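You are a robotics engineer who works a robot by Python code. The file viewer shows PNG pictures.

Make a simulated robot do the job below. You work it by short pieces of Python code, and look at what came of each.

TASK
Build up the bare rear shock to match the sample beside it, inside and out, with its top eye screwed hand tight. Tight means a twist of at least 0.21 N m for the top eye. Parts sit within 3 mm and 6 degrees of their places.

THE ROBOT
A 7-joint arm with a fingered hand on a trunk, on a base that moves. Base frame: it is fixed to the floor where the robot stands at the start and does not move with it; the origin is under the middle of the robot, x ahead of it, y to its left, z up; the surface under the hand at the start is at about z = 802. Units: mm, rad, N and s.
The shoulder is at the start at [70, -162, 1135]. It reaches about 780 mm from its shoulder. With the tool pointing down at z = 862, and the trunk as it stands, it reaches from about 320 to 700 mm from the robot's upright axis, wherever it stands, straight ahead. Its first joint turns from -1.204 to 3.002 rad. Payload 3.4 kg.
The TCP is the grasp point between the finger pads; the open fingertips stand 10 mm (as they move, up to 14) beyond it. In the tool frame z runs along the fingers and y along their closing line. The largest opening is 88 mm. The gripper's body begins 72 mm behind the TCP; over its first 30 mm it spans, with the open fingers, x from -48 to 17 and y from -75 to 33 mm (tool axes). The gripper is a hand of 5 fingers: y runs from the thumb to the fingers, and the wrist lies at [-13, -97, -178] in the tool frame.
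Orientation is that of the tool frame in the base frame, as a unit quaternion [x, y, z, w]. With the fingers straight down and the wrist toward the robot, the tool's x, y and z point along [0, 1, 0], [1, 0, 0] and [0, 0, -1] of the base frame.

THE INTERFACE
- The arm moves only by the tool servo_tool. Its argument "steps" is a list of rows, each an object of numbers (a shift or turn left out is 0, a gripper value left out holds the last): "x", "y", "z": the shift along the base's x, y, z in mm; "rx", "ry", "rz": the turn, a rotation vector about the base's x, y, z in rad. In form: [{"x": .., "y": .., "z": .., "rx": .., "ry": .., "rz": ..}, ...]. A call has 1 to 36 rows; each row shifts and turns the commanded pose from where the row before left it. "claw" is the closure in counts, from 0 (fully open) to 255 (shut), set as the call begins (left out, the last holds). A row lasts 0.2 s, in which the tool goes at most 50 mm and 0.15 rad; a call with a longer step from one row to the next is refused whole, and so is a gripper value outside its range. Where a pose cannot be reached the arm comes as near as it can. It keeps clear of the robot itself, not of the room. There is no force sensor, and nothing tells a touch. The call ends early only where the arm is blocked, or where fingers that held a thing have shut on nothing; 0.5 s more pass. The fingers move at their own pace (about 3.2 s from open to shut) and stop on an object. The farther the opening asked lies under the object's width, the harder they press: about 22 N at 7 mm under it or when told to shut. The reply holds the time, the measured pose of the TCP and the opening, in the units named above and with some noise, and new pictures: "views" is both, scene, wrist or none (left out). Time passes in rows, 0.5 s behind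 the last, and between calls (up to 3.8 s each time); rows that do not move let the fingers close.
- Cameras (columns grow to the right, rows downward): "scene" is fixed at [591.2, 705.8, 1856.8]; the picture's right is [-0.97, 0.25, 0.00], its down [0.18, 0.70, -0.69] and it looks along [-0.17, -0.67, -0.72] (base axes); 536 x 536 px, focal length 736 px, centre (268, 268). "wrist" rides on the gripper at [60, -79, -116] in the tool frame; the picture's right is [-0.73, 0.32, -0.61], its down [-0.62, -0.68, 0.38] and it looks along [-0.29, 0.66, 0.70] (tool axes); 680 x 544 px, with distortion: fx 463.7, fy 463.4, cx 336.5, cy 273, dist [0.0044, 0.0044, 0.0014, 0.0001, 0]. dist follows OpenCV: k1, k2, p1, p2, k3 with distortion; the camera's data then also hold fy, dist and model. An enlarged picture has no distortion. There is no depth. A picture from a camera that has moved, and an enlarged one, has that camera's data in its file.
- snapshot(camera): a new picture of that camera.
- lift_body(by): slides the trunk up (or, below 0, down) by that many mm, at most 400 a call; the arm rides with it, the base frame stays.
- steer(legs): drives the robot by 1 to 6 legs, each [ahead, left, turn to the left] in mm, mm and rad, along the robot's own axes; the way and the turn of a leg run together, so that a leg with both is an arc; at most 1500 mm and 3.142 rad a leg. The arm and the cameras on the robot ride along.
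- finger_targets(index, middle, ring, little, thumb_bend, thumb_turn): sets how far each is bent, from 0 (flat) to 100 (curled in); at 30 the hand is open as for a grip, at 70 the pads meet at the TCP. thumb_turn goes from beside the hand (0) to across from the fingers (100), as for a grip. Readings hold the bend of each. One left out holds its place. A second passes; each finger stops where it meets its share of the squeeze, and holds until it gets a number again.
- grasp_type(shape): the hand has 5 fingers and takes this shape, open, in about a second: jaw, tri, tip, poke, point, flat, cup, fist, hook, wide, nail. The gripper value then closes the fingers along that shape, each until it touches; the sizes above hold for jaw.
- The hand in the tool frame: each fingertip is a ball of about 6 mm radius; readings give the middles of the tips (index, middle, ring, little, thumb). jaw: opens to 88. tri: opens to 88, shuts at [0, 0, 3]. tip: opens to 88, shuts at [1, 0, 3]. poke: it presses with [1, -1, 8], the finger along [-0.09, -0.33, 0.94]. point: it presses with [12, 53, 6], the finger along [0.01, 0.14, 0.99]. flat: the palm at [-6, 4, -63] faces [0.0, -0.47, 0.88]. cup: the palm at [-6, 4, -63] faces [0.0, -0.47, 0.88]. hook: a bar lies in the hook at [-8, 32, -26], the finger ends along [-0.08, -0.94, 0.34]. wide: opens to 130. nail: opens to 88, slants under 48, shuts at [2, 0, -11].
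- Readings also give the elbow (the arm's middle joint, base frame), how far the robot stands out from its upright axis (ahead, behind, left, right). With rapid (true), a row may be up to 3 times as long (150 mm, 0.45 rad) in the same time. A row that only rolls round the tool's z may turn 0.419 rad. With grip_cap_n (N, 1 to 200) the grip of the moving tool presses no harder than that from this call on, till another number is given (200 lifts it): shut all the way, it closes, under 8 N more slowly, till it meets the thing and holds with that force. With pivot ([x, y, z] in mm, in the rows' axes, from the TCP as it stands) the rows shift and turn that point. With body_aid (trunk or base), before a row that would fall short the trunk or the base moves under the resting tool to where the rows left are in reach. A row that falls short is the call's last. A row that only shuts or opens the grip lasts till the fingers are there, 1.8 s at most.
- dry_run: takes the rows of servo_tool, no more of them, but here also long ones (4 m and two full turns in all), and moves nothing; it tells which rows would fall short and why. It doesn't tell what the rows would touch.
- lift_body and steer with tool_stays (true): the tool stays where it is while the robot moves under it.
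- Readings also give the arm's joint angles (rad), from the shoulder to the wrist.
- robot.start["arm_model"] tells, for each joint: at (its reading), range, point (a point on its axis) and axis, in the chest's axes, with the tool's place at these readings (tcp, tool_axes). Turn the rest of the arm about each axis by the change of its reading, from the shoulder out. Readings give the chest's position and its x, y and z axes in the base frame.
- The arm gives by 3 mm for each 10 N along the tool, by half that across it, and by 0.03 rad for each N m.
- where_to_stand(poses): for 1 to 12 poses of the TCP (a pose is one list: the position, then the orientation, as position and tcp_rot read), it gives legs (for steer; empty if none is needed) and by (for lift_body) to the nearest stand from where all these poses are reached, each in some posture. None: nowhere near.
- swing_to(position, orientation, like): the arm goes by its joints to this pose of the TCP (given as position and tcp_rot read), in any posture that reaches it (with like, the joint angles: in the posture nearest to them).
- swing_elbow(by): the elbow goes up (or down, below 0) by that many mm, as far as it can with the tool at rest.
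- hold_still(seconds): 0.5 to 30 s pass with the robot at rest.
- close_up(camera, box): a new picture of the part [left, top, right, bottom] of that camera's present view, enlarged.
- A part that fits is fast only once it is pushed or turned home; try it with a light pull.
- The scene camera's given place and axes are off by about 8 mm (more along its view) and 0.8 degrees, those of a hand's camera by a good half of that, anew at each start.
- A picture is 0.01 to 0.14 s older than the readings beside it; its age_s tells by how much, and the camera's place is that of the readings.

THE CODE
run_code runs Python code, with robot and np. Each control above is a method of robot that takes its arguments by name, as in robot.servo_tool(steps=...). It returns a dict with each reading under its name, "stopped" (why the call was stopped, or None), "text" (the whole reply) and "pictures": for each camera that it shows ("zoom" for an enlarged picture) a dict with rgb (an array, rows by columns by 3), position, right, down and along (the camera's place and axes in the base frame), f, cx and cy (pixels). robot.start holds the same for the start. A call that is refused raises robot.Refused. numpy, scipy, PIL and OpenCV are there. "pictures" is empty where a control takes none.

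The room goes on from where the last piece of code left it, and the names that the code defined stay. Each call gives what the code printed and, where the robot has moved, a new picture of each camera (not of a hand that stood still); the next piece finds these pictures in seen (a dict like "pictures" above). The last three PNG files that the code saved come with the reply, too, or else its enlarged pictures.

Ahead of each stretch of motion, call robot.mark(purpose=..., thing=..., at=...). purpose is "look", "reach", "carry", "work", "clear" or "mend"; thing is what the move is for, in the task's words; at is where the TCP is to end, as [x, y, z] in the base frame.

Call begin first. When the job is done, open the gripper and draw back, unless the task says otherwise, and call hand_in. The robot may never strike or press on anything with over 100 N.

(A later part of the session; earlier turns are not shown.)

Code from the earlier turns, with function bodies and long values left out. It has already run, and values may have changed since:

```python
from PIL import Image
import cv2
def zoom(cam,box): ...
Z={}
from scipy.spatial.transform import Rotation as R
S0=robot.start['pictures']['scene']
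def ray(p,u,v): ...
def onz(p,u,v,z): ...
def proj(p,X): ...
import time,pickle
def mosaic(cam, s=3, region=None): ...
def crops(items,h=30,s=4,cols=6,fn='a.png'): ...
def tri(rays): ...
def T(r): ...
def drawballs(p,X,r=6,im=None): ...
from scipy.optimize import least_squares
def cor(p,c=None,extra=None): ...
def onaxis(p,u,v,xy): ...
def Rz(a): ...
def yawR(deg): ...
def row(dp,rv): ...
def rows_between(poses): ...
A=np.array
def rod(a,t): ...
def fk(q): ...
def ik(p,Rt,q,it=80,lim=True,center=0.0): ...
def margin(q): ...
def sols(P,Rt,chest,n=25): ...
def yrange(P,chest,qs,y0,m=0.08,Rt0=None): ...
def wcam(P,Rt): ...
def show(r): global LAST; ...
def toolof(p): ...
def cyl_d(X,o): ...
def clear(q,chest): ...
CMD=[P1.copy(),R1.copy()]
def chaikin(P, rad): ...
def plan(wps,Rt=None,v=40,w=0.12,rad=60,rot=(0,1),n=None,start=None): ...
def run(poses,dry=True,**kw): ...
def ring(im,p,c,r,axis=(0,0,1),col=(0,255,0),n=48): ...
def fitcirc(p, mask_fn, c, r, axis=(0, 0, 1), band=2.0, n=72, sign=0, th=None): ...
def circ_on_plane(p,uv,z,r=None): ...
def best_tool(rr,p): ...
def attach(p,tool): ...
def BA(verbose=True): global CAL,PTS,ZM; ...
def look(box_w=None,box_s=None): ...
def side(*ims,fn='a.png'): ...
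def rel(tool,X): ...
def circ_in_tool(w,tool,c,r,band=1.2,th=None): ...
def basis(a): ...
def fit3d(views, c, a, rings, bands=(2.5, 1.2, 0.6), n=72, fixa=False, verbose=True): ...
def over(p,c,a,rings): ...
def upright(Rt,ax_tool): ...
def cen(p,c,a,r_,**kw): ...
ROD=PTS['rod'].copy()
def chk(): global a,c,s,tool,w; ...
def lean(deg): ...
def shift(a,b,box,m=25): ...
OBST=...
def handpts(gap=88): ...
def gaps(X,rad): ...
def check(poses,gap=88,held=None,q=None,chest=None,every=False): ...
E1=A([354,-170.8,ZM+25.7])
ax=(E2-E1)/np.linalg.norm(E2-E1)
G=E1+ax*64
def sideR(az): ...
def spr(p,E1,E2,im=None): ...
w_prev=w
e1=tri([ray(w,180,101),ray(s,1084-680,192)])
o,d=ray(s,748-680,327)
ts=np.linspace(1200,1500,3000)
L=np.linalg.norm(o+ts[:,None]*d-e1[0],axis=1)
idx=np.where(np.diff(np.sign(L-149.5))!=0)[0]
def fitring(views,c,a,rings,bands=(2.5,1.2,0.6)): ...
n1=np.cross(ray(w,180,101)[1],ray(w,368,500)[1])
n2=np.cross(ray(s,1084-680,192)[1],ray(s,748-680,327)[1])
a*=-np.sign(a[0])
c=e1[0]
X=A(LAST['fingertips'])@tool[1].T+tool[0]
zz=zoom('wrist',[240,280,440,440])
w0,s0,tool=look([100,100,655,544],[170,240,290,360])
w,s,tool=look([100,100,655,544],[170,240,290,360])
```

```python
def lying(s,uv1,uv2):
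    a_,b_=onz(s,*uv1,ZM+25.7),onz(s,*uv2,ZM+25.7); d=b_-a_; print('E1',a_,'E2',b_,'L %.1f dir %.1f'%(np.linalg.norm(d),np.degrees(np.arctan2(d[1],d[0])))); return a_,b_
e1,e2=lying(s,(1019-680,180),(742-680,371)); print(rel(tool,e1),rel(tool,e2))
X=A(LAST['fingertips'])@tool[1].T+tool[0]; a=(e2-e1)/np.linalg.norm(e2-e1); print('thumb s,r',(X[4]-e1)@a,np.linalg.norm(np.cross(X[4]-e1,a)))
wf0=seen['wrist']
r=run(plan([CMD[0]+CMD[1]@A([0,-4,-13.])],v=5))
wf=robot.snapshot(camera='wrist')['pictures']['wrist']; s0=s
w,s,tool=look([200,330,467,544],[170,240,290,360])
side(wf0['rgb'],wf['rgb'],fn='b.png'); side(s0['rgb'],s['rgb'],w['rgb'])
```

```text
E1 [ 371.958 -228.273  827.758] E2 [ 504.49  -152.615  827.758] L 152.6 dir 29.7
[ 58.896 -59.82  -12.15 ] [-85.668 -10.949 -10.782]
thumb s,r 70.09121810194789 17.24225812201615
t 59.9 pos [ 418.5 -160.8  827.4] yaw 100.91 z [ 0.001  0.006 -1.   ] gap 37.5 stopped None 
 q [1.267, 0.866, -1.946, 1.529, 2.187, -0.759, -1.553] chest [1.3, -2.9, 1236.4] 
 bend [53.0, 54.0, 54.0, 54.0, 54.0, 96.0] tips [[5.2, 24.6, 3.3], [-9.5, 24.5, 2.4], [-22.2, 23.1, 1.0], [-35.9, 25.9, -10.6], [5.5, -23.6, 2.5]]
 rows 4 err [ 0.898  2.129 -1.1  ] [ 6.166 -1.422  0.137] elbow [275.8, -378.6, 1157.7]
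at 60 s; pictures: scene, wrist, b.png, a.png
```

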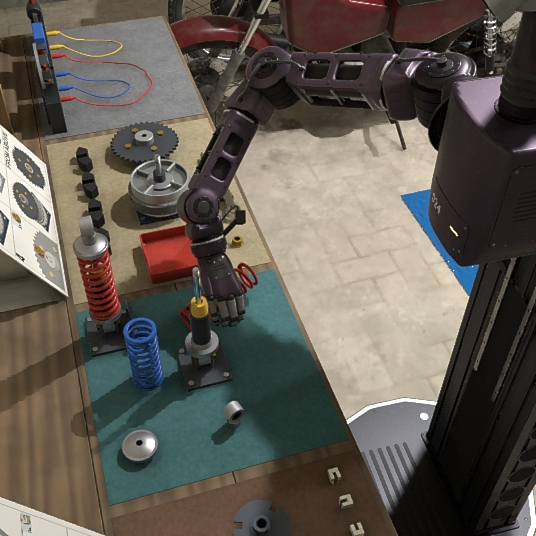

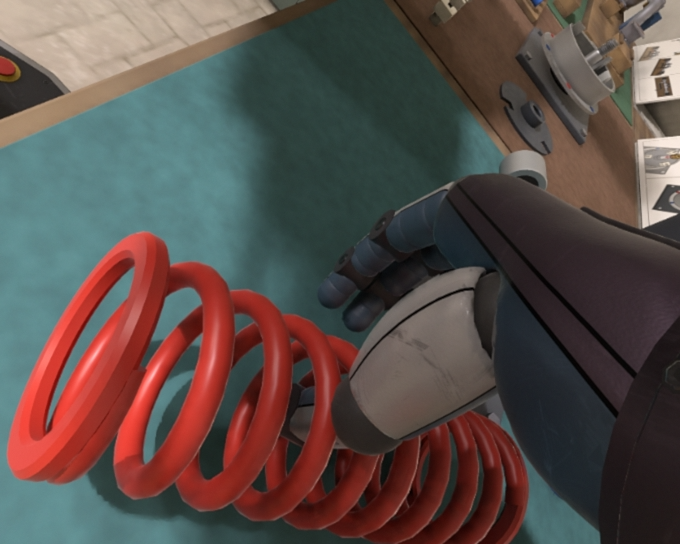

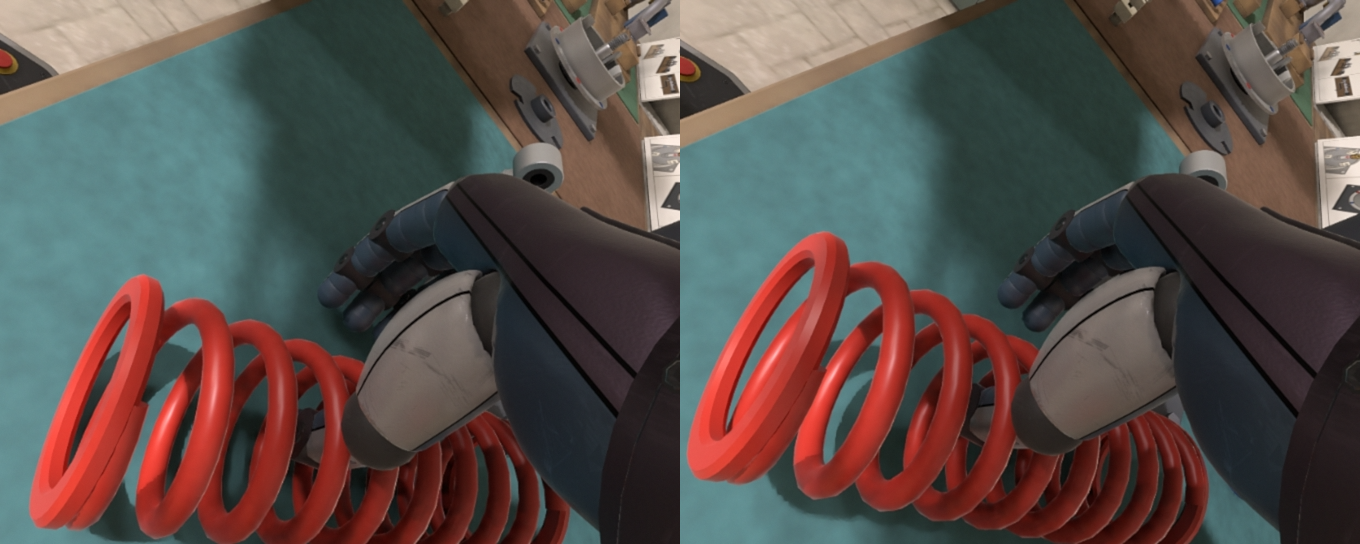

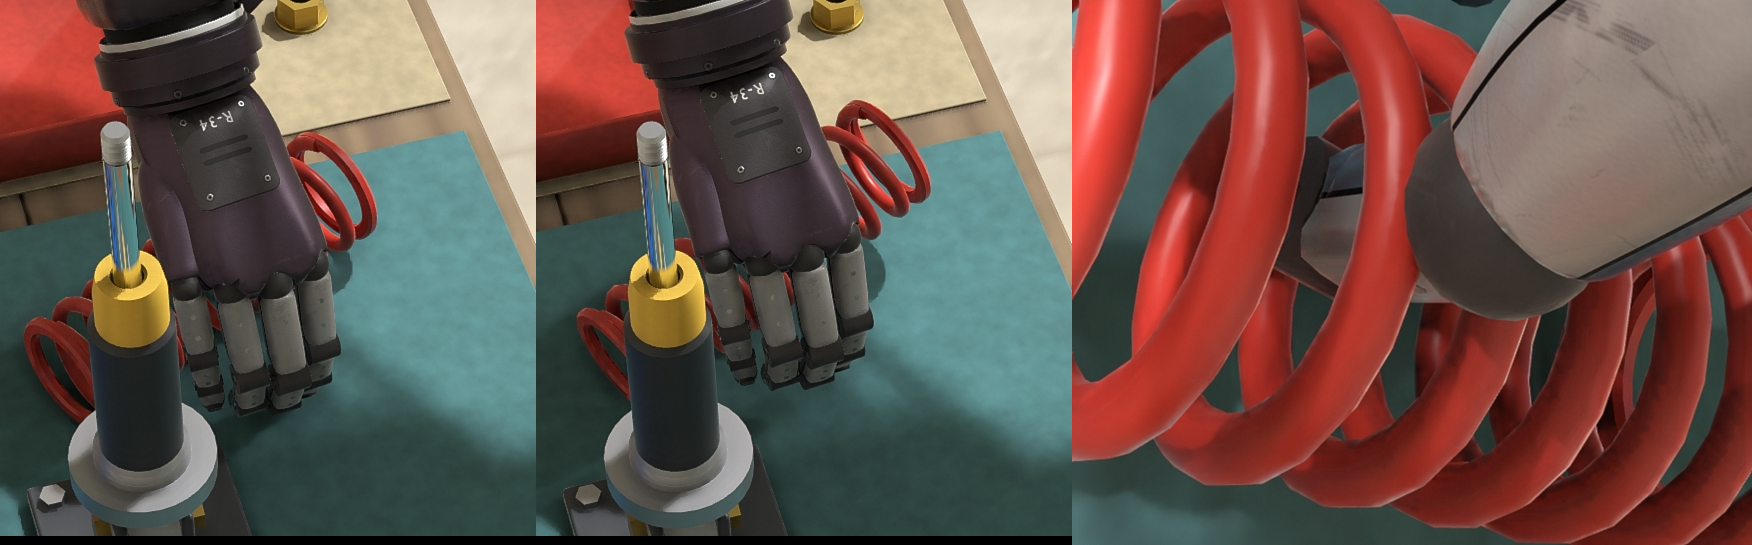

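```python
def redmask(im):
    im=im.astype(np.float32); return ((im[...,0]>1.7*im[...,1])&(im[...,0]>1.7*im[...,2])&(im[...,0]>35))
wF=attach(zoom('wrist',[0,110,543,544]),tool); wF=cor(wF)
def Wpx(u,v): return u*680/543,(v-110)*680/543
e1=tri([ray(wF,*Wpx(80,352)),ray(s,888-536,151)]); print(e1)
e2=tri([ray(wF,*Wpx(477,475)),ray(s,615-536,360)]); print(e2)
c=e1[0]; a=(e1[0]-e2[0]); print(np.linalg.norm(a)); a/=np.linalg.norm(a)
print('tool',rel(tool,c),rel(tool,c-150*a),tool[1].T@a)
X=A(LAST['fingertips'])@tool[1].T+tool[0]
for x in X: print('tip s %.1f r %.1f'%(-(x-c)@a,np.linalg.norm(np.cross(x-c,a))))
side(drawballs(wF,X,im=spr(wF,c,c-150*a)),spr(s,c,c-150*a))
print(LAST['text'])
```

```text
(array([ 368.036, -223.84 ,  849.05 ]), [0.85, 0.85])
(array([ 496.957, -151.509,  833.444]), [0.46, 0.46])
148.64712747912174
tool [ 61.574 -51.486 -21.563] [-80.044  -4.765  -5.39 ] [ 0.944 -0.311 -0.108]
tip s 79.6 r 57.0
tip s 93.4 r 51.8
tip s 104.8 r 46.0
tip s 117.3 r 43.0
tip s 64.2 r 19.4
clock: 59.9
position: [418.5, -160.8, 827.4]
tcp_rot: [-0.095, 0.995, 0.003, 0.001]
finger_gap: 37.5
shape: jaw
bend: [53.0, 54.0, 54.0, 54.0, 54.0, 96.0]
fingertips: [[5.2, 24.6, 3.3], [-9.5, 24.5, 2.4], [-22.2, 23.1, 1.0], [-35.9, 25.9, -10.6], [5.5, -23.6, 2.5]]
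joint angles: [1.267, 0.866, -1.946, 1.529, 2.187, -0.759, -1.553]
elbow: [275.8, -378.6, 1157.7]
joints allow a turn about the tool's z of: [0.524, -2.443]
trunk travel left (down, up): [-722.0, 218.0]
robot x, y, heading: [-3.6, -3.0, -0.003]
stands out: [497.0, 261.0, 261.0, 454.0]
chest position: [1.3, -2.9, 1236.4]
chest axes: [[1.0, 0.0, -0.001], [0.0, 1.0, 0.0019], [0.001, -0.0019, 1.0]]
at 60 s; pictures: a.png
```

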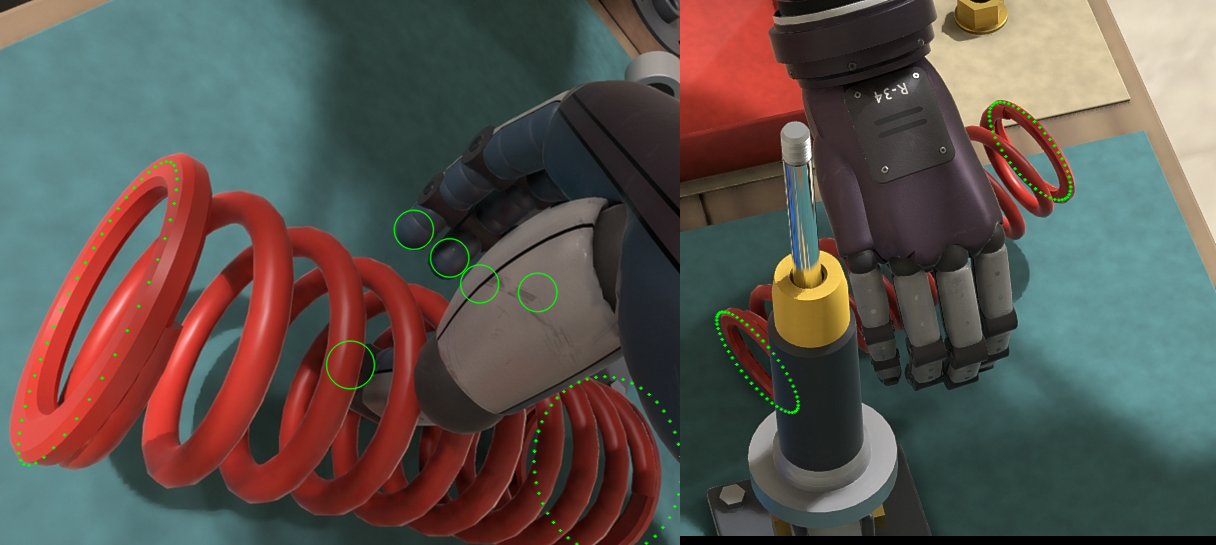

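```python
from scipy.spatial import cKDTree
SHP=A([149.5,3.6,9.0,22.6,3.1]); HAND=1
def springpts(shp,hand=None):
    L,s0,N,Rr,rw=shp; hand=hand or HAND
    t=np.linspace(0,1,1400); th=2*np.pi*N*t*hand
    P=[np.stack([Rr*np.cos(th),Rr*np.sin(th),s0+(L-2*s0)*t,np.full_like(t,rw)],1)]
    th=np.linspace(0,2*np.pi,200,endpoint=False)
    for z in(1.7,L-1.7):
        for dr in(-1.5,0,1.5): P.append(np.stack([(Rr+dr)*np.cos(th),(Rr+dr)*np.sin(th),np.full_like(th,z),np.full_like(th,1.8)],1))
    return np.vstack(P)
def edgepts(p,c,a,n=700,pad=14):
    m=redmask(cv2.GaussianBlur(p['rgb'],(0,0),0.7)).astype(np.uint8)
    cs,_=cv2.findContours(m,cv2.RETR_LIST,cv2.CHAIN_APPROX_NONE); E=np.vstack([k[:,0] for k in cs if len(k)>12]).astype(float)+.5
    H,W=m.shape; E=E[(E[:,0]>2)&(E[:,1]>2)&(E[:,0]<W-2)&(E[:,1]<H-2)]
    _,u,v=basis(a+[1e-3,0,0]); t=np.linspace(0,6.3,30)[:,None]; rg=(25.7+pad)*(np.cos(t)*u+np.sin(t)*v)
    hull=cv2.convexHull(proj(p,np.vstack([c-a*pad+rg,c+a*(150+pad)+rg])).astype(np.float32))
    E=E[np.random.default_rng(0).permutation(len(E))]
    return A([e for e in E[:4*n] if cv2.pointPolygonTest(hull,tuple(e),False)>0][:n])
def sdist(p,E,c,Rm,P):
    X=P[:,:3]@Rm.T+c; V=X-p['position']; D=np.linalg.norm(V,axis=1); U=V/D[:,None]
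    dd,ii=cKDTree(U).query(E,k=8); g=dd-P[ii,3]/D[ii]; k=g.argmin(1); j=np.arange(len(E)); return g[j,k]*D[ii[j,k]]
def rays(p,E):
    d=np.outer((E[:,0]-p['cx'])/p['f'],p['right'])+np.outer((E[:,1]-p['cy'])/p['f'],p['down'])+p['along']; return d/np.linalg.norm(d,axis=1)[:,None]
def fitspring(views,c,Rm,shape=False,hand=None,scales=(1.5,.5,.25),n=600):
    Es=[rays(p,edgepts(p,c,Rm[:,2],n)) for p in views]; P0=springpts(SHP,hand)
    x=np.r_[c,0,0,0,SHP] if shape else np.r_[c,0,0,0]
    def res(x):
        P=springpts(x[6:],hand) if shape else P0
        return np.concatenate([sdist(p,E,x[:3],R.from_rotvec(x[3:6]/100).as_matrix()@Rm,P) for p,E in zip(views,Es)])
    for f in scales: so=least_squares(res,x,loss='cauchy',f_scale=f,diff_step=None,max_nfev=25); x=so.x
    return x[:3],R.from_rotvec(x[3:6]/100).as_matrix()@Rm,np.mean(np.abs(so.fun)<0.4),x[6:]
def drawspring(p,c,Rm,im=None):
    im=p['rgb'].copy() if im is None else im; P=springpts(SHP)[::4]
    for x,y in proj(p,P[:,:3]@Rm.T+c):
        if abs(x)<1e4 and abs(y)<1e4: cv2.circle(im,(int(x*16-8),int(y*16-8)),14,(0,255,0),-1,cv2.LINE_AA,4)
    return im
t=time.time(); best=[]
a0=A([497,-149,828.])-c; a0/=np.linalg.norm(a0); _,u,v=basis(a0); Rb=np.stack([u,v,a0],1)
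for hand in(1,-1):
    for ph in range(0,360,60):
        o=fitspring([wF,s],c,Rb@Rz(np.radians(ph)),hand=hand,scales=(1.5,.6),n=300); best.append((o[2],hand,ph,o))
best.sort(key=lambda x:-x[0]); print([b[:3] for b in best],time.time()-t)
HAND=best[0][1]; SCc,SRm,q_,shp=fitspring([wF,s],*best[0][3][:2],shape=True); print(SCc,SCc+SRm[:,2]*150,q_,shp); SHP=shp
side(drawspring(wF,SCc,SRm),drawspring(s,SCc,SRm))
```

```text
[(np.float64(0.455), 1, 180), (np.float64(0.4166666666666667), 1, 240), (np.float64(0.355), 1, 120), (np.float64(0.27), 1, 0), (np.float64(0.255), -1, 300), (np.float64(0.23833333333333334), -1, 60), (np.float64(0.23333333333333334), 1, 300), (np.float64(0.23166666666666666), -1, 240), (np.float64(0.23), -1, 120), (np.float64(0.22833333333333333), -1, 0), (np.float64(0.22166666666666668), -1, 180), (np.float64(0.22), 1, 60)] 5.019453763961792
[ 366.93  -223.392  851.268] [ 497.675 -153.825  827.474] 0.6075 [148.613   2.8     9.084  22.387   2.77 ]
at 60 s; pictures: a.png
```

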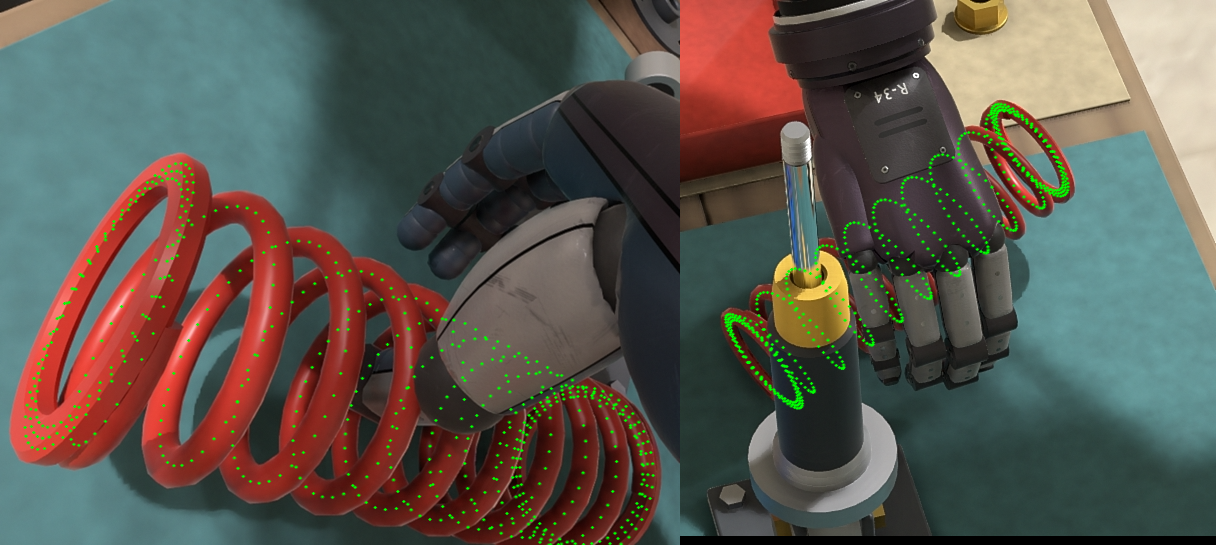

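```python
def wire_d(X,c,Rm):
    P=springpts(SHP)[:1400,:3]; L=(np.atleast_2d(X)-c)@Rm; out=[]
    for l in L:
        d=np.linalg.norm(P-l,axis=1); up=d[P[:,2]<l[2]].min(); dn=d[P[:,2]>=l[2]].min()
        out.append([l[2],np.hypot(*l[:2]),np.degrees(np.arctan2(l[1],l[0])),up-SHP[4],dn-SHP[4]])
    return A(out)
def thumb_joint(w,tool,uv,x=0):
    o,d=ray(w,*uv); o=rel(tool,o); d=tool[1].T@d; return o+d*(x-o[0])/d[0]
tj=thumb_joint(wF,tool,(462,383),3); print('joint',tj)
tt=A(LAST['fingertips'][4]); print('s r ang d1 d2\n',wire_d(np.linspace(tt,tj,9)@tool[1].T+tool[0],SCc,SRm))
# the 14 N grip
tp=w_prev['tool']; best=[]
a0=ax; _,u,v=basis(a0); Rb=np.stack([u,v,a0],1)
for ph in range(0,360,45): best.append(fitspring([w_prev],E1+ax*3.5,Rb@Rz(np.radians(ph)),n=500))
c_,R_,q_,_=max(best,key=lambda o:o[2]); print(c_,c_+149*R_[:,2],q_,rel(tp,c_),rel(tp,c_+149*R_[:,2]))
t14=A([[4.7, 20.8, 4.5], [-9.2, 21.2, 3.0], [-23.2, 23.5, 0.1], [-36.3, 22.6, -10.4], [-0.3, -19.6, 2.1]])
print(wire_d(t14@tp[1].T+tp[0],c_,R_))
tj2=thumb_joint(w_prev,tp,(345,390),0); print(tj2); print(wire_d(np.linspace(t14[4],tj2,7)@tp[1].T+tp[0],c_,R_))
side(drawballs(w_prev,t14@tp[1].T+tp[0],im=drawspring(w_prev,c_,R_)))
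```

```text
joint [  3.    -35.21  -42.273]
s r ang d1 d2
 [[  65.951   18.417 -156.751    5.258    6.749]
 [  64.926   13.019 -149.995    8.17    10.881]
 [  63.9      8.046 -134.371   12.101   15.642]
 [  62.874    4.992  -89.757   14.654   15.18 ]
 [  61.848    7.075  -36.75    16.4     12.713]
 [  60.822   11.838  -17.066   12.766    8.571]
 [  59.796   17.18    -9.092    8.578    4.835]
 [  58.77    22.696   -4.943    6.135    3.986]
 [  57.745   28.285   -2.425    6.996    7.082]]
[ 359.126 -174.076  831.439] [ 503.8   -138.56   828.432] 0.636 [ 61.655  -5.499 -17.112] [-87.149   1.777 -14.814]
[[  58.498   31.314 -166.772    6.19     6.163]
 [  72.376   29.991 -164.668   12.933    5.09 ]
 [  86.426   29.466 -157.976   10.962    5.319]
 [  99.302   23.851 -137.909    5.385    5.002]
 [  61.482   25.028  101.509    4.688    6.319]]
[  0.    -34.241 -42.964]
[[ 61.482  25.028 101.509   4.688   6.319]
 [ 61.197  22.31   83.469   4.705   5.412]
 [ 60.912  22.219  63.053   5.304   4.807]
 [ 60.627  24.783  44.75    6.148   4.703]
 [ 60.342  29.313  30.979   8.518   6.912]
 [ 60.057  35.055  21.291  12.804  11.531]
 [ 59.772  41.51   14.466  18.399  17.466]]
at 60 s; pictures: a.png
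```

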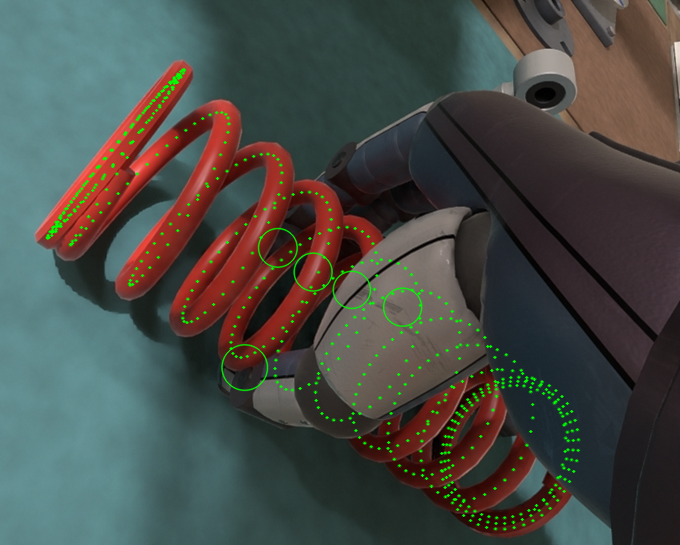

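```python
ST,SRt=rel(tool,SCc),tool[1].T@SRm; print('E1 tool',ST,'axis',SRt[:,2],'centre at thumb',ST+62*SRt[:,2])
link=(tt-tj)/np.linalg.norm(tt-tj); print('link',link)
cen62=ST+62*SRt[:,2]; off=(tt-cen62)-((tt-cen62)@link)*link; print('thumb offset',off)
held=A([(*(ST+x*SRt[:,2]+23*(np.cos(t)*SRt[:,0]+np.sin(t)*SRt[:,1])),3) for x in np.linspace(2,147,12) for t in np.arange(0,6.28,.5)])
OBST['plate']=((485,-69),45,815); OBST['plate2']=((457,-103),13,815); OBST['nut']=((345,-320),12,822)
for az in(65,75):
    Ru=upright(sideR(az),-SRt[:,2])
    p1=plan([CMD[0]+[0,0,22]],v=8)
    p2=plan([CMD[0]+[0,-10,130]],Ru,v=30,w=0.13,start=p1[-1])
    Ph=ROD+[0,0,12]-Ru@(ST+149*SRt[:,2]); print(Ph,len(p2))
    p3=plan([[CMD[0][0],CMD[0][1]-10,Ph[2]+14],Ph+[0,0,14],Ph],v=28,rad=[45,14],start=p2[-1])
    q=check(p1+p2,gap=38,held=held); q=check(p3,gap=38,held=held,q=q); print(q)
    print([round(gaps(held[:,:3]@R_.T+p_,held[:,3])['table']) for p_,R_ in p1+p2])
    print(check(plan([Ph-[0,0,190]],v=60,start=p3[-1]),gap=38,q=q))
    print(robot.dry_run(steps=rows_between([tuple(CMD)]+(p1+p2+p3)[1::2]+[(Ph-[0,0,190],Ru)]))['text'].split('\n')[0])
```

```text
E1 tool [ 62.571 -50.823 -23.779] axis [-0.944  0.288  0.161] centre at thumb [  4.046 -32.969 -13.776]
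link [0.054 0.251 0.967]
thumb offset [ 0.474  4.818 -1.276]
[ 517.691  -70.436 1131.339] 23
{'rod': (46, 4), 'body': (35, 0), 'seat': (23, 1), 'blue': (91, 0), 'samp': (98, 3), 'eye': (145, 0), 'hub': (108, 14), 'hubpin': (134, 13), 'tray': (26, 12), 'plate': (24, 0), 'plate2': (23, 0), 'nut': (72, 0), 'table': (4, 0)} joint margin 0.38
{'rod': (19, 13), 'body': (84, 13), 'seat': (93, 0), 'blue': (132, 13), 'samp': (85, 13), 'eye': (199, 0), 'hub': (203, 0), 'hubpin': (256, 0), 'tray': (90, 0), 'plate': (109, 0), 'plate2': (101, 0), 'nut': (127, 0), 'table': (93, 0)} joint margin 0.02
[-0.911  2.437  0.427  2.265  2.722  0.801  0.995]
[4, 12, 19, 23, 23, 24, 24, 25, 25, 24, 24, 24, 25, 26, 27, 29, 31, 34, 38, 42, 47, 53, 60, 67, 75, 81, 84]
2 [ 518.  -70. 1036.] [-1.15  2.57  0.35  2.13  2.51  1.03  1.16] e 0.0987 [ 324. -322. 1320.] rod -8
3 [518. -70. 989.] [-1.15  2.57  0.32  2.06  2.45  1.14  1.21] e 0.3914 [ 323. -323. 1320.] rod -8
4 [518. -70. 957.] [-1.15  2.57  0.3   2.02  2.41  1.21  1.22] e 0.5801 [ 323. -323. 1319.] body -10
5 [518. -70. 941.] [-1.15  2.57  0.3   2.    2.4   1.24  1.22] e 0.6731 [ 323. -323. 1319.] body -10
{'rod': (-8, 2), 'body': (-10, 4), 'seat': (26, 5), 'blue': (9, 5), 'samp': (75, 1), 'eye': (133, 5), 'hub': (247, 5), 'hubpin': (290, 5), 'tray': (119, 5), 'plate': (77, 5), 'plate2': (92, 5), 'nut': (156, 5), 'table': (87, 5)} joint margin 0.00
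[-1.152  2.566  0.3    2.005  2.399  1.241  1.223]
would fall short: row 21 (row 21: joint 1, 2 at its end (1 is at the shoulder); short by 105.0 mm and 0.0 rad; another posture of the arm reaches the last pose; with body_aid the robot looks for a place from which the rows are in reach)
[ 517.494  -64.786 1131.339] 22
{'rod': (46, 4), 'body': (35, 0), 'seat': (23, 1), 'blue': (91, 0), 'samp': (98, 3), 'eye': (145, 0), 'hub': (106, 15), 'hubpin': (130, 14), 'tray': (27, 12), 'plate': (24, 0), 'plate2': (23, 0), 'nut': (72, 0), 'table': (4, 0)} joint margin 0.39
{'rod': (19, 13), 'body': (84, 13), 'seat': (96, 0), 'blue': (132, 13), 'samp': (84, 13), 'eye': (204, 0), 'hub': (197, 0), 'hubpin': (234, 0), 'tray': (89, 0), 'plate': (112, 0), 'plate2': (104, 0), 'nut': (128, 0), 'table': (93, 0)} joint margin 0.15
[-0.938  2.365  0.464  2.161  2.451  0.567  1.123]
[4, 12, 19, 23, 23, 23, 24, 24, 24, 24, 24, 25, 25, 27, 28, 31, 34, 37, 42, 47, 53, 59, 67, 75, 81, 84]
2 [ 517.  -65. 1036.] [-1.15  2.55  0.33  2.03  2.24  0.86  1.3 ] e 0.0790 [ 321. -327. 1319.] rod -8
3 [517. -65. 989.] [-1.15  2.57  0.29  1.96  2.21  1.    1.35] e 0.3531 [ 323. -323. 1319.] rod -8
4 [517. -65. 957.] [-1.15  2.57  0.28  1.92  2.19  1.06  1.35] e 0.5392 [ 323. -324. 1319.] body -10
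5 [517. -65. 941.] [-1.15  2.57  0.28  1.9   2.18  1.09  1.34] e 0.6301 [ 323. -324. 1319.] body -10
{'rod': (-8, 2), 'body': (-10, 4), 'seat': (26, 5), 'blue': (6, 5), 'samp': (76, 5), 'eye': (131, 5), 'hub': (222, 5), 'hubpin': (266, 5), 'tray': (120, 5), 'plate': (77, 5), 'plate2': (96, 5), 'nut': (148, 5), 'table': (87, 5)} joint margin 0.00
[-1.152  2.566  0.276  1.901  2.18   1.095  1.342]
would fall short: row 21 (row 21: joint 1, 2 at its end (1 is at the shoulder); short by 101.0 mm and 0.0 rad; another posture of the arm reaches the last pose; with body_aid the robot looks for a place from which the rows are in reach)
at 60 s; pictures: scene, wrist
```

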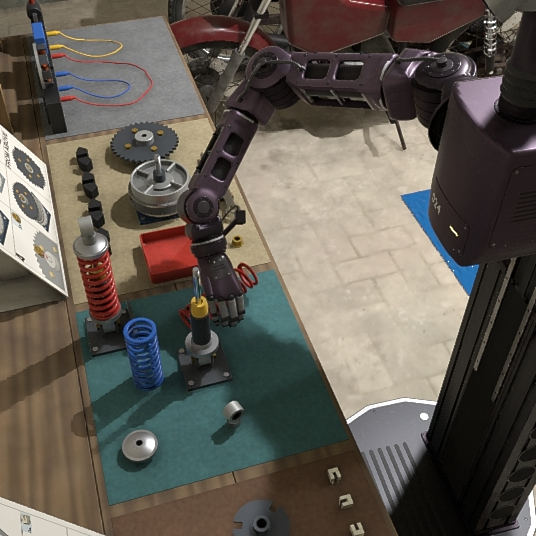

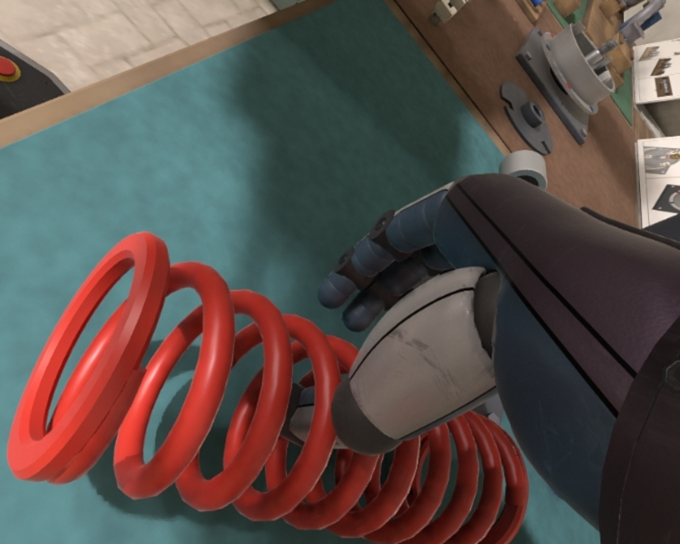

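```python
ch0=A(LAST['chest position'])
for az,dP in((68,[15,-5,105]),(75,[15,-5,105])):
    Ru=upright(sideR(az),-SRt[:,2])
    p1=plan([CMD[0]+[0,0,20]],v=8)
    p2=plan([CMD[0]+dP],Ru,v=30,w=0.14,start=p1[-1])
    Ph=ROD+[0,0,12]-Ru@(ST+149*SRt[:,2]); print(Ph,len(p2))
    q=check((p1+p2)[::3]+p2[-1:],gap=38,held=held,every=True)
    print([round(gaps(held[:,:3]@R_.T+p_,held[:,3])['table']) for p_,R_ in p1+p2])
    up=200; st=(p2[-1][0]+[0,0,up],Ru)
    p3=plan([st[0]+[0,0,14],Ph+[0,0,14],Ph],v=28,rad=[14,14],start=st)
    q=check(p3,gap=38,held=held,q=q,chest=ch0+[0,0,up]); print(q)
    print(check(plan([Ph-[0,0,190]],v=60,start=p3[-1]),gap=38,q=q,chest=ch0+[0,0,up],every=True))
    print(robot.dry_run(steps=rows_between([tuple(CMD)]+(p1+p2)))['text'].split('\n')[0])
```

```text
[ 517.736  -68.739 1131.339] 21
0 [ 418. -163.  832.] [ 1.24  0.88 -1.9   1.54  2.15 -0.78 -1.53] e 0.0000 [ 274. -384. 1159.] table 4
1 [ 418. -163.  848.] [ 1.26  0.91 -1.87  1.59  2.12 -0.81 -1.48] e 0.0000 [ 270. -389. 1165.] table 21
2 [ 419. -163.  857.] [ 1.17  0.94 -1.76  1.51  2.29 -0.85 -1.45] e 0.0000 [ 257. -396. 1153.] table 20
3 [ 422. -164.  871.] [ 0.99  0.99 -1.55  1.44  2.48 -0.88 -1.33] e 0.0000 [ 232. -406. 1132.] table 16
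4 [ 424. -165.  884.] [ 0.71  1.03 -1.23  1.44  2.57 -0.85 -1.13] e 0.0000 [ 197. -414. 1106.] table 14
5 [ 426. -166.  898.] [ 0.37  1.03 -0.85  1.53  2.57 -0.73 -0.85] e 0.0000 [ 153. -417. 1080.] table 17
6 [ 429. -167.  911.] [ 0.07  0.99 -0.53  1.67  2.51 -0.53 -0.51] e 0.0000 [ 107. -414. 1059.] table 26
7 [ 431. -167.  925.] [-0.12  1.   -0.42  1.86  2.43 -0.21 -0.13] e 0.0000 [  76. -415. 1057.] table 43
8 [ 433. -168.  934.] [-0.12  1.08 -0.53  2.    2.39  0.09  0.17] e 0.0000 [  76. -427. 1076.] table 59
9 [ 433. -168.  934.] [-0.11  1.08 -0.55  2.    2.31  0.1   0.25] e 0.0000 [  78. -429. 1078.] table 59
{'rod': (46, 1), 'body': (35, 0), 'seat': (23, 0), 'blue': (91, 0), 'samp': (98, 1), 'eye': (145, 0), 'hub': (100, 5), 'hubpin': (130, 4), 'tray': (25, 4), 'plate': (24, 0), 'plate2': (22, 0), 'nut': (72, 0), 'table': (4, 0)} joint margin 0.29
[4, 11, 17, 21, 21, 20, 20, 19, 18, 16, 15, 14, 14, 14, 15, 17, 19, 22, 26, 30, 36, 43, 51, 56, 59]
{'rod': (19, 7), 'body': (84, 7), 'seat': (186, 7), 'blue': (132, 7), 'samp': (85, 7), 'eye': (224, 7), 'hub': (296, 0), 'hubpin': (303, 0), 'tray': (248, 0), 'plate': (244, 7), 'plate2': (244, 7), 'nut': (278, 0), 'table': (257, 7)} joint margin 0.37
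[ 0.82   0.902 -1.533  1.825  2.413  0.457  0.417]
0 [ 518.  -69. 1116.] [ 0.78  0.88 -1.52  1.77  2.33  0.44  0.48] e 0.0000 [ 227. -382. 1283.] rod 41
1 [ 518.  -69. 1084.] [ 0.68  0.82 -1.45  1.66  2.15  0.4   0.6 ] e 0.0000 [ 219. -370. 1260.] rod 32
2 [ 518.  -69. 1036.] [ 0.54  0.72 -1.32  1.46  1.78  0.33  0.87] e 0.0000 [ 206. -345. 1226.] rod -8
3 [518. -69. 989.] [ 0.5   0.61 -1.32  1.22  1.33  0.37  1.29] e 0.0000 [ 207. -316. 1204.] rod -8
4 [518. -69. 957.] [ 0.54  0.52 -1.44  1.01  1.2   0.48  1.5 ] e 0.0000 [ 219. -292. 1197.] body -10
5 [518. -69. 941.] [ 0.55  0.46 -1.49  0.88  1.14  0.54  1.6 ] e 0.0000 [ 224. -276. 1192.] body -10
{'rod': (-8, 2), 'body': (-10, 4), 'seat': (26, 5), 'blue': (8, 5), 'samp': (75, 2), 'eye': (132, 5), 'hub': (239, 5), 'hubpin': (284, 5), 'tray': (119, 5), 'plate': (77, 5), 'plate2': (93, 5), 'nut': (153, 5), 'table': (87, 5)} joint margin 0.54
[ 0.548  0.465 -1.49   0.883  1.138  0.541  1.598]
every row is in reach
[ 517.494  -64.786 1131.339] 20
0 [ 418. -163.  832.] [ 1.24  0.88 -1.9   1.54  2.15 -0.78 -1.53] e 0.0000 [ 274. -384. 1159.] table 4
1 [ 418. -163.  848.] [ 1.26  0.91 -1.87  1.59  2.12 -0.81 -1.48] e 0.0000 [ 270. -389. 1165.] table 21
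2 [ 419. -163.  858.] [ 1.18  0.94 -1.76  1.5   2.3  -0.86 -1.44] e 0.0000 [ 258. -395. 1153.] table 19
3 [ 422. -164.  872.] [ 1.    0.98 -1.56  1.42  2.48 -0.91 -1.3 ] e 0.0000 [ 236. -404. 1133.] table 16
4 [ 424. -165.  886.] [ 0.75  1.02 -1.26  1.42  2.57 -0.88 -1.08] e 0.0000 [ 203. -412. 1108.] table 14
5 [ 427. -166.  900.] [ 0.43  1.03 -0.9   1.5   2.58 -0.77 -0.78] e 0.0000 [ 161. -417. 1084.] table 19
6 [ 429. -167.  915.] [ 0.12  1.02 -0.59  1.65  2.52 -0.56 -0.43] e 0.0000 [ 116. -417. 1065.] table 30
7 [ 432. -168.  929.] [-0.07  1.03 -0.47  1.85  2.44 -0.25 -0.03] e 0.0000 [  85. -421. 1067.] table 50
8 [ 433. -168.  934.] [-0.1   1.06 -0.49  1.92  2.35 -0.11  0.18] e 0.0000 [  81. -426. 1073.] tray 59
{'rod': (46, 1), 'body': (35, 0), 'seat': (23, 0), 'blue': (91, 0), 'samp': (98, 1), 'eye': (145, 0), 'hub': (98, 5), 'hubpin': (128, 4), 'tray': (25, 4), 'plate': (24, 0), 'plate2': (22, 0), 'nut': (72, 0), 'table': (4, 0)} joint margin 0.28
[4, 11, 17, 21, 21, 20, 19, 19, 17, 16, 15, 14, 14, 15, 16, 19, 21, 25, 30, 36, 43, 50, 56, 59]
{'rod': (19, 7), 'body': (84, 7), 'seat': (186, 7), 'blue': (132, 7), 'samp': (84, 7), 'eye': (224, 7), 'hub': (294, 0), 'hubpin': (300, 0), 'tray': (246, 0), 'plate': (244, 7), 'plate2': (244, 7), 'nut': (277, 0), 'table': (257, 7)} joint margin 0.53
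[ 0.813  0.903 -1.485  1.757  2.254  0.268  0.541]
0 [ 517.  -65. 1116.] [ 0.74  0.87 -1.43  1.7   2.15  0.24  0.6 ] e 0.0000 [ 223. -381. 1278.] rod 41
1 [ 517.  -65. 1084.] [ 0.56  0.8  -1.22  1.59  1.87  0.14  0.76] e 0.0000 [ 205. -365. 1244.] rod 32
2 [ 517.  -65. 1036.] [ 0.63  0.72 -1.41  1.39  1.33  0.29  1.34] e 0.0000 [ 222. -346. 1237.] rod -8
3 [517. -65. 989.] [ 0.66  0.61 -1.57  1.13  1.15  0.45  1.59] e 0.0000 [ 236. -316. 1224.] rod -8
4 [517. -65. 957.] [ 0.65  0.5  -1.65  0.91  1.06  0.57  1.74] e 0.0000 [ 242. -287. 1210.] body -10
5 [517. -65. 941.] [ 0.64  0.43 -1.68  0.77  1.01  0.63  1.83] e 0.0000 [ 244. -267. 1201.] body -10
{'rod': (-8, 2), 'body': (-10, 4), 'seat': (26, 5), 'blue': (6, 5), 'samp': (76, 5), 'eye': (131, 5), 'hub': (222, 5), 'hubpin': (266, 5), 'tray': (120, 5), 'plate': (77, 5), 'plate2': (96, 5), 'nut': (148, 5), 'table': (87, 5)} joint margin 0.71
[ 0.642  0.434 -1.679  0.766  1.01   0.629  1.833]
every row is in reach
at 60 s; pictures: scene, wrist
```

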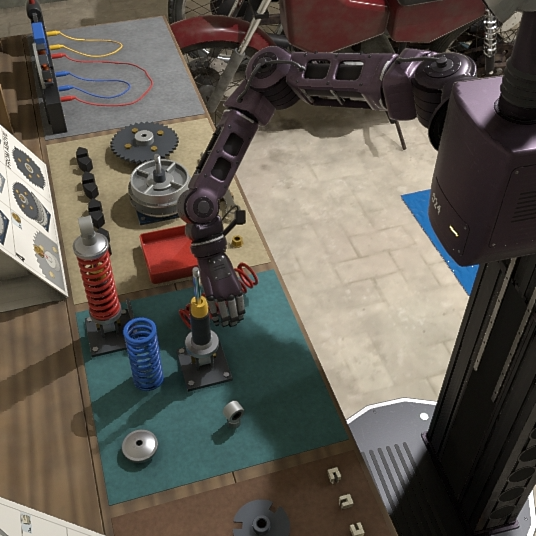

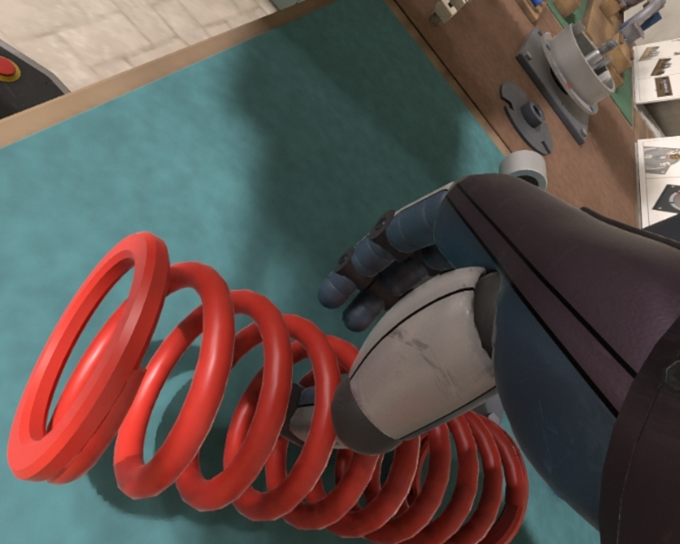

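```python
robot.mark(purpose='carry',thing='red spring',at=[517,-69,960])
def sprlook(bs=None,quiet=False):
    global w,s,tool,SCc,SRm,ST,SRt
    tl=T(LAST); mid=tl[0]+tl[1]@(ST+75*SRt[:,2]); u,v=proj(cor(S0),mid)[0]
    w,s,tool=look([0,64,600,544],bs or [int(u-65),int(v-65),int(u+65),int(v+65)])
    SCc,SRm,q_,_=fitspring([w,s],tool[0]+tool[1]@ST,tool[1]@SRt,scales=(3,1.2,.5,.25))
    ST,SRt=rel(tool,SCc),tool[1].T@SRm
    print('fit %.2f'%q_,'E1',SCc,'E2',SCc+148.8*SRm[:,2],'| tool',ST,SRt[:,2])
    tt=A(LAST['fingertips'][4]); print('thumb tip s,r,ang',wire_d(tool[0]+tool[1]@tt,SCc,SRm))
    side(drawspring(w,SCc,SRm),drawspring(s,SCc,SRm))
r=run(plan([CMD[0]+[0,0,18]],v=7))
sprlook()
```

```text
t 61.2 pos [ 418.  -161.6  845.2] yaw 100.91 z [-0.006  0.001 -1.   ] gap 36.8 stopped None 
 q [1.307, 0.89, -1.948, 1.578, 2.168, -0.778, -1.503] chest [1.4, -3.1, 1236.4] 
 bend [53.0, 54.0, 54.0, 54.0, 54.0, 100.0] tips [[5.2, 24.6, 3.3], [-9.5, 24.5, 2.4], [-22.2, 23.1, 1.0], [-35.9, 25.9, -10.6], [-0.4, -25.2, 3.6]]
 rows 4 err [ 0.398  1.329 -1.3  ] [1.422 6.166 0.137] elbow [273.2, -384.9, 1170.5]
fit 0.55 E1 [ 369.126 -220.518  868.295] E2 [ 502.121 -157.468  846.422] | tool [ 59.448 -48.882 -22.579] [-0.959  0.246  0.142]
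thumb tip s,r,ang [[  66.928   18.67  -157.66     6.043    5.737]]
at 61 s; pictures: scene, wrist, a.png
```

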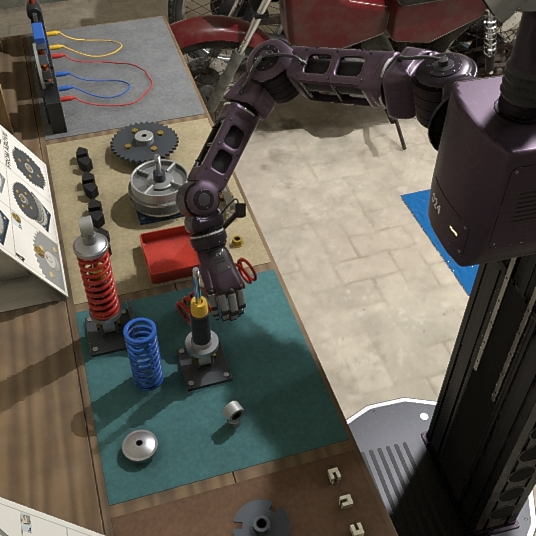

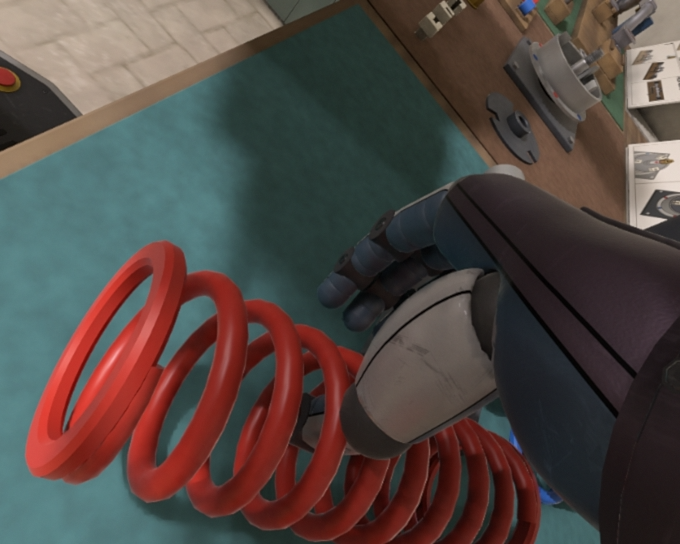

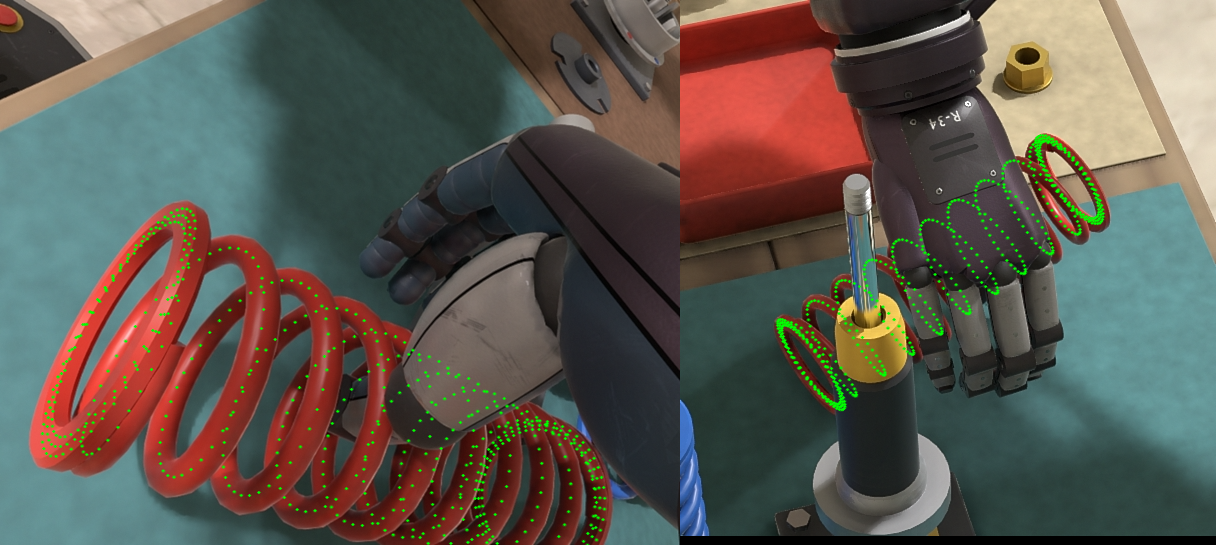

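```python
def heldpts(): return A([(*(ST+x*SRt[:,2]+23*(np.cos(t)*SRt[:,0]+np.sin(t)*SRt[:,1])),3) for x in np.linspace(2,147,12) for t in np.arange(0,6.28,.5)])
Ru=upright(sideR(66),-SRt[:,2])
p2=plan([CMD[0]+[15,-5,90]],Ru,v=30,w=0.135)
check(p2,gap=38,held=heldpts())
r=run(p2)
sprlook()
```

```text
{'rod': (46, 0), 'body': (35, 0), 'seat': (25, 0), 'blue': (89, 0), 'samp': (93, 0), 'eye': (149, 0), 'hub': (96, 10), 'hubpin': (129, 9), 'tray': (19, 9), 'plate': (35, 0), 'plate2': (34, 0), 'nut': (80, 0), 'table': (11, 9)} joint margin 0.39
t 66.2 pos [ 433.3 -166.2  935.1] yaw -25.18 z [ 0.389  0.91  -0.144] gap 36.0 stopped None 
 q [-0.211, 0.969, -0.391, 2.011, 2.875, 0.086, -0.428] chest [-0.3, -1.8, 1236.8] 
 bend [53.0, 54.0, 54.0, 54.0, 55.0, 100.0] tips [[5.2, 24.6, 3.3], [-9.5, 24.5, 2.4], [-22.2, 23.1, 1.0], [-35.9, 25.9, -10.6], [-0.3, -24.1, 3.1]]
 rows 22 err [ 0.698  1.729 -1.4  ] [-5.112 -6.422 -1.627] elbow [58.1, -409.5, 1052.2]
fit 0.57 E1 [ 398.62  -163.083 1007.213] E2 [ 399.575 -167.478  858.481] | tool [ 59.383 -48.769 -21.11 ] [-0.959  0.257  0.119]
thumb tip s,r,ang [[  66.462   18.424 -156.346    5.687    6.3  ]]
at 66 s; pictures: scene, wrist, a.png
```

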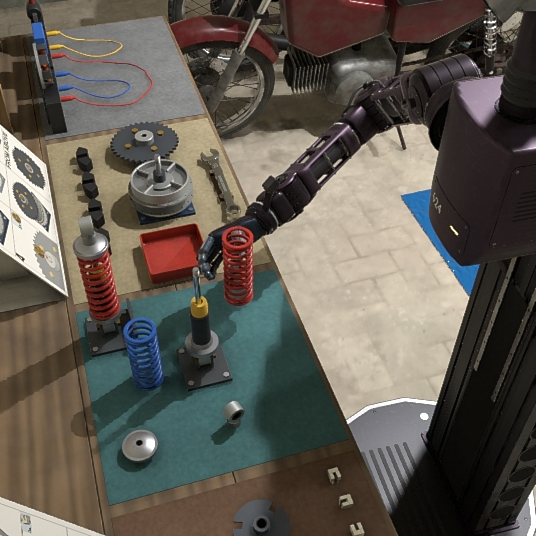

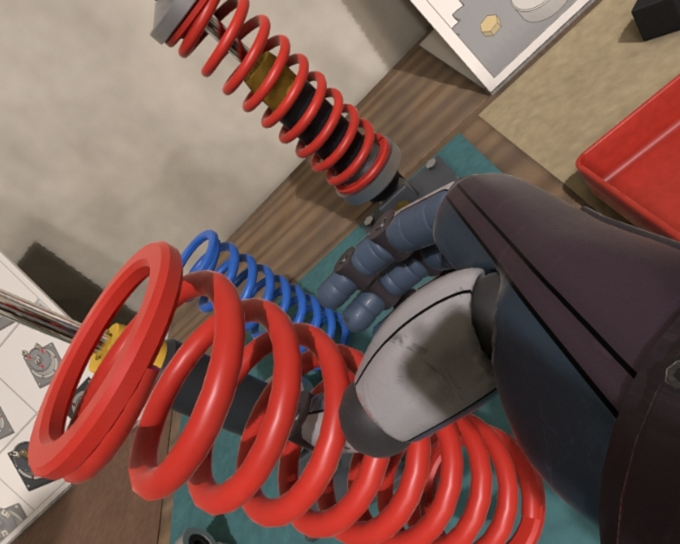

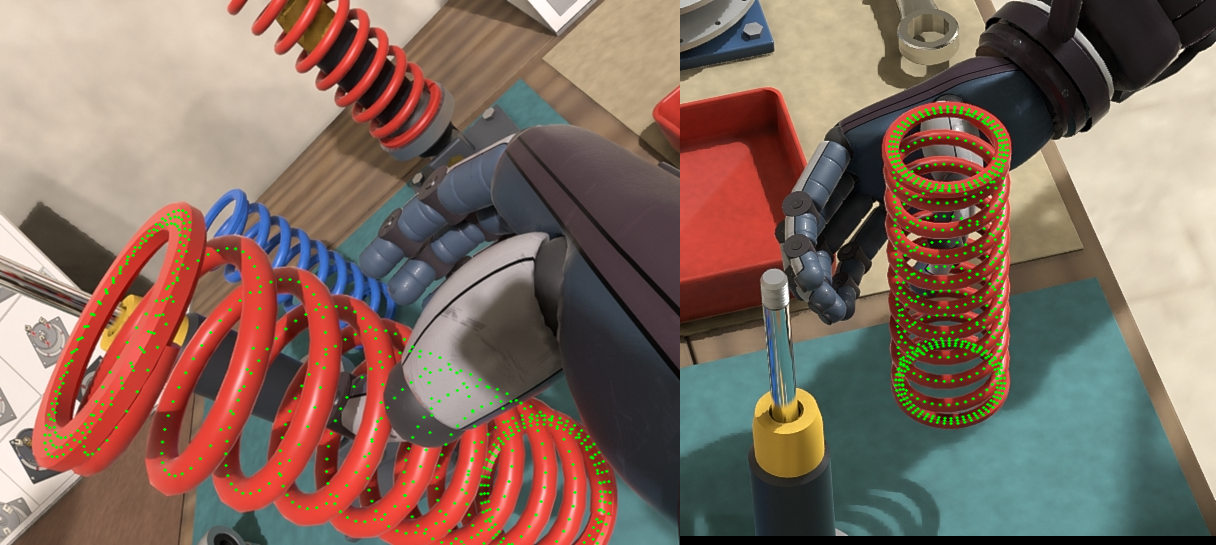

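```python
Z['sside']=attach(zoom('wrist',[140,0,420,224]),tool); Image.fromarray(Z['sside']['rgb']).save('b.png')
def thumbgeo():
    tt=A(LAST['fingertips'][4]); tj=A([0,-35.3,-42.5]); link=tool[1]@(tt-tj); link[2]=0; link/=np.linalg.norm(link); n=np.cross([0,0,1],link)
    cen=SCc+63*SRm[:,2]; tip=tool[0]+tool[1]@tt
    print('link',link,'n',n,'thumb off centre',(tip-cen)@n,'along',(tip-cen)@link,'| rod off centre',(ROD-cen)[:2]@n[:2],'along',(ROD-cen)[:2]@link[:2],'| rod-thumb',(ROD-tip)[:2]@n[:2],'tip z',tip[2])
    return link,n,cen,tip
link,n,cen,tip=thumbgeo()
r=show(robot.lift_body(by=208)); CMD[0]=CMD[0]+[0,0,208]
Ru=upright(CMD[1],-SRt[:,2]); Ph=ROD+[0,0,12]-n*10-Ru@(ST+149*SRt[:,2])-[0.7,1.5,-1.2]; print(Ph,CMD[0])
p3=plan([Ph],Ru,v=24); check(p3,gap=38,held=heldpts())
r=run(p3)
sprlook(); link,n,cen,tip=thumbgeo()
```

```text
link [0.598 0.802 0.   ] n [-0.802  0.598  0.   ] thumb off centre -4.3169497347340835 along 17.85940237257358 | rod off centre -11.693756523372608 along 128.6958137514673 | rod-thumb -7.37680678863852 tip z 940.5218620777943
t 69.3 pos [ 433.1 -167.1 1143.5] yaw -25.18 z [ 0.389  0.91  -0.144] gap 37.2 stopped None 
 q [-0.204, 0.977, -0.405, 2.009, 2.751, 0.087, -0.298] chest [-0.3, -3.5, 1442.3] 
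 bend [53.0, 54.0, 54.0, 54.0, 53.0, 100.0] tips [[5.2, 24.6, 3.3], [-9.5, 24.5, 2.4], [-22.2, 23.1, 1.0], [-35.9, 25.9, -10.6], [0.2, -25.4, 2.1]]
[ 526.756  -76.917 1138.07 ] [ 432.602 -167.929 1144.5  ]
{'rod': (12, 5), 'body': (85, 6), 'seat': (187, 6), 'blue': (131, 7), 'samp': (75, 7), 'eye': (229, 7), 'hub': (300, 0), 'hubpin': (307, 0), 'tray': (246, 0), 'plate': (245, 6), 'plate2': (245, 6), 'nut': (278, 0), 'table': (258, 6)} joint margin 0.39
t 71.4 pos [ 526.5  -75.3 1138.6] yaw -24.54 z [ 0.385  0.916 -0.114] gap 35.5 stopped None 
 q [0.44, 0.806, -1.007, 1.775, 2.608, 0.291, -0.028] chest [1.7, -2.6, 1443.0] 
 bend [53.0, 54.0, 54.0, 54.0, 56.0, 100.0] tips [[5.2, 24.6, 3.3], [-9.5, 24.5, 2.4], [-22.2, 23.1, 1.0], [-35.9, 25.9, -10.6], [-0.6, -25.1, 3.2]]
 rows 8 err [-0.256  1.617  0.53 ] [ 3.651 -3.956  1.662] elbow [182.8, -367.2, 1239.7]
fit 0.53 E1 [ 492.908  -73.464 1209.383] E2 [ 493.48   -74.39  1060.587] | tool [ 58.751 -48.892 -19.85 ] [-0.959  0.262  0.11 ]
thumb tip s,r,ang [[  65.673   17.519 -157.391    5.536    7.372]]
link [0.573 0.819 0.   ] n [-0.819  0.573  0.   ] thumb off centre -3.8159162412443863 along 17.094324988502017 | rod off centre 9.360797107412191 along -0.30823499451202074 | rod-thumb 13.176713348656577 tip z 1143.6868331055637
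at 72 s; pictures: scene, wrist, b.png, a.png
```

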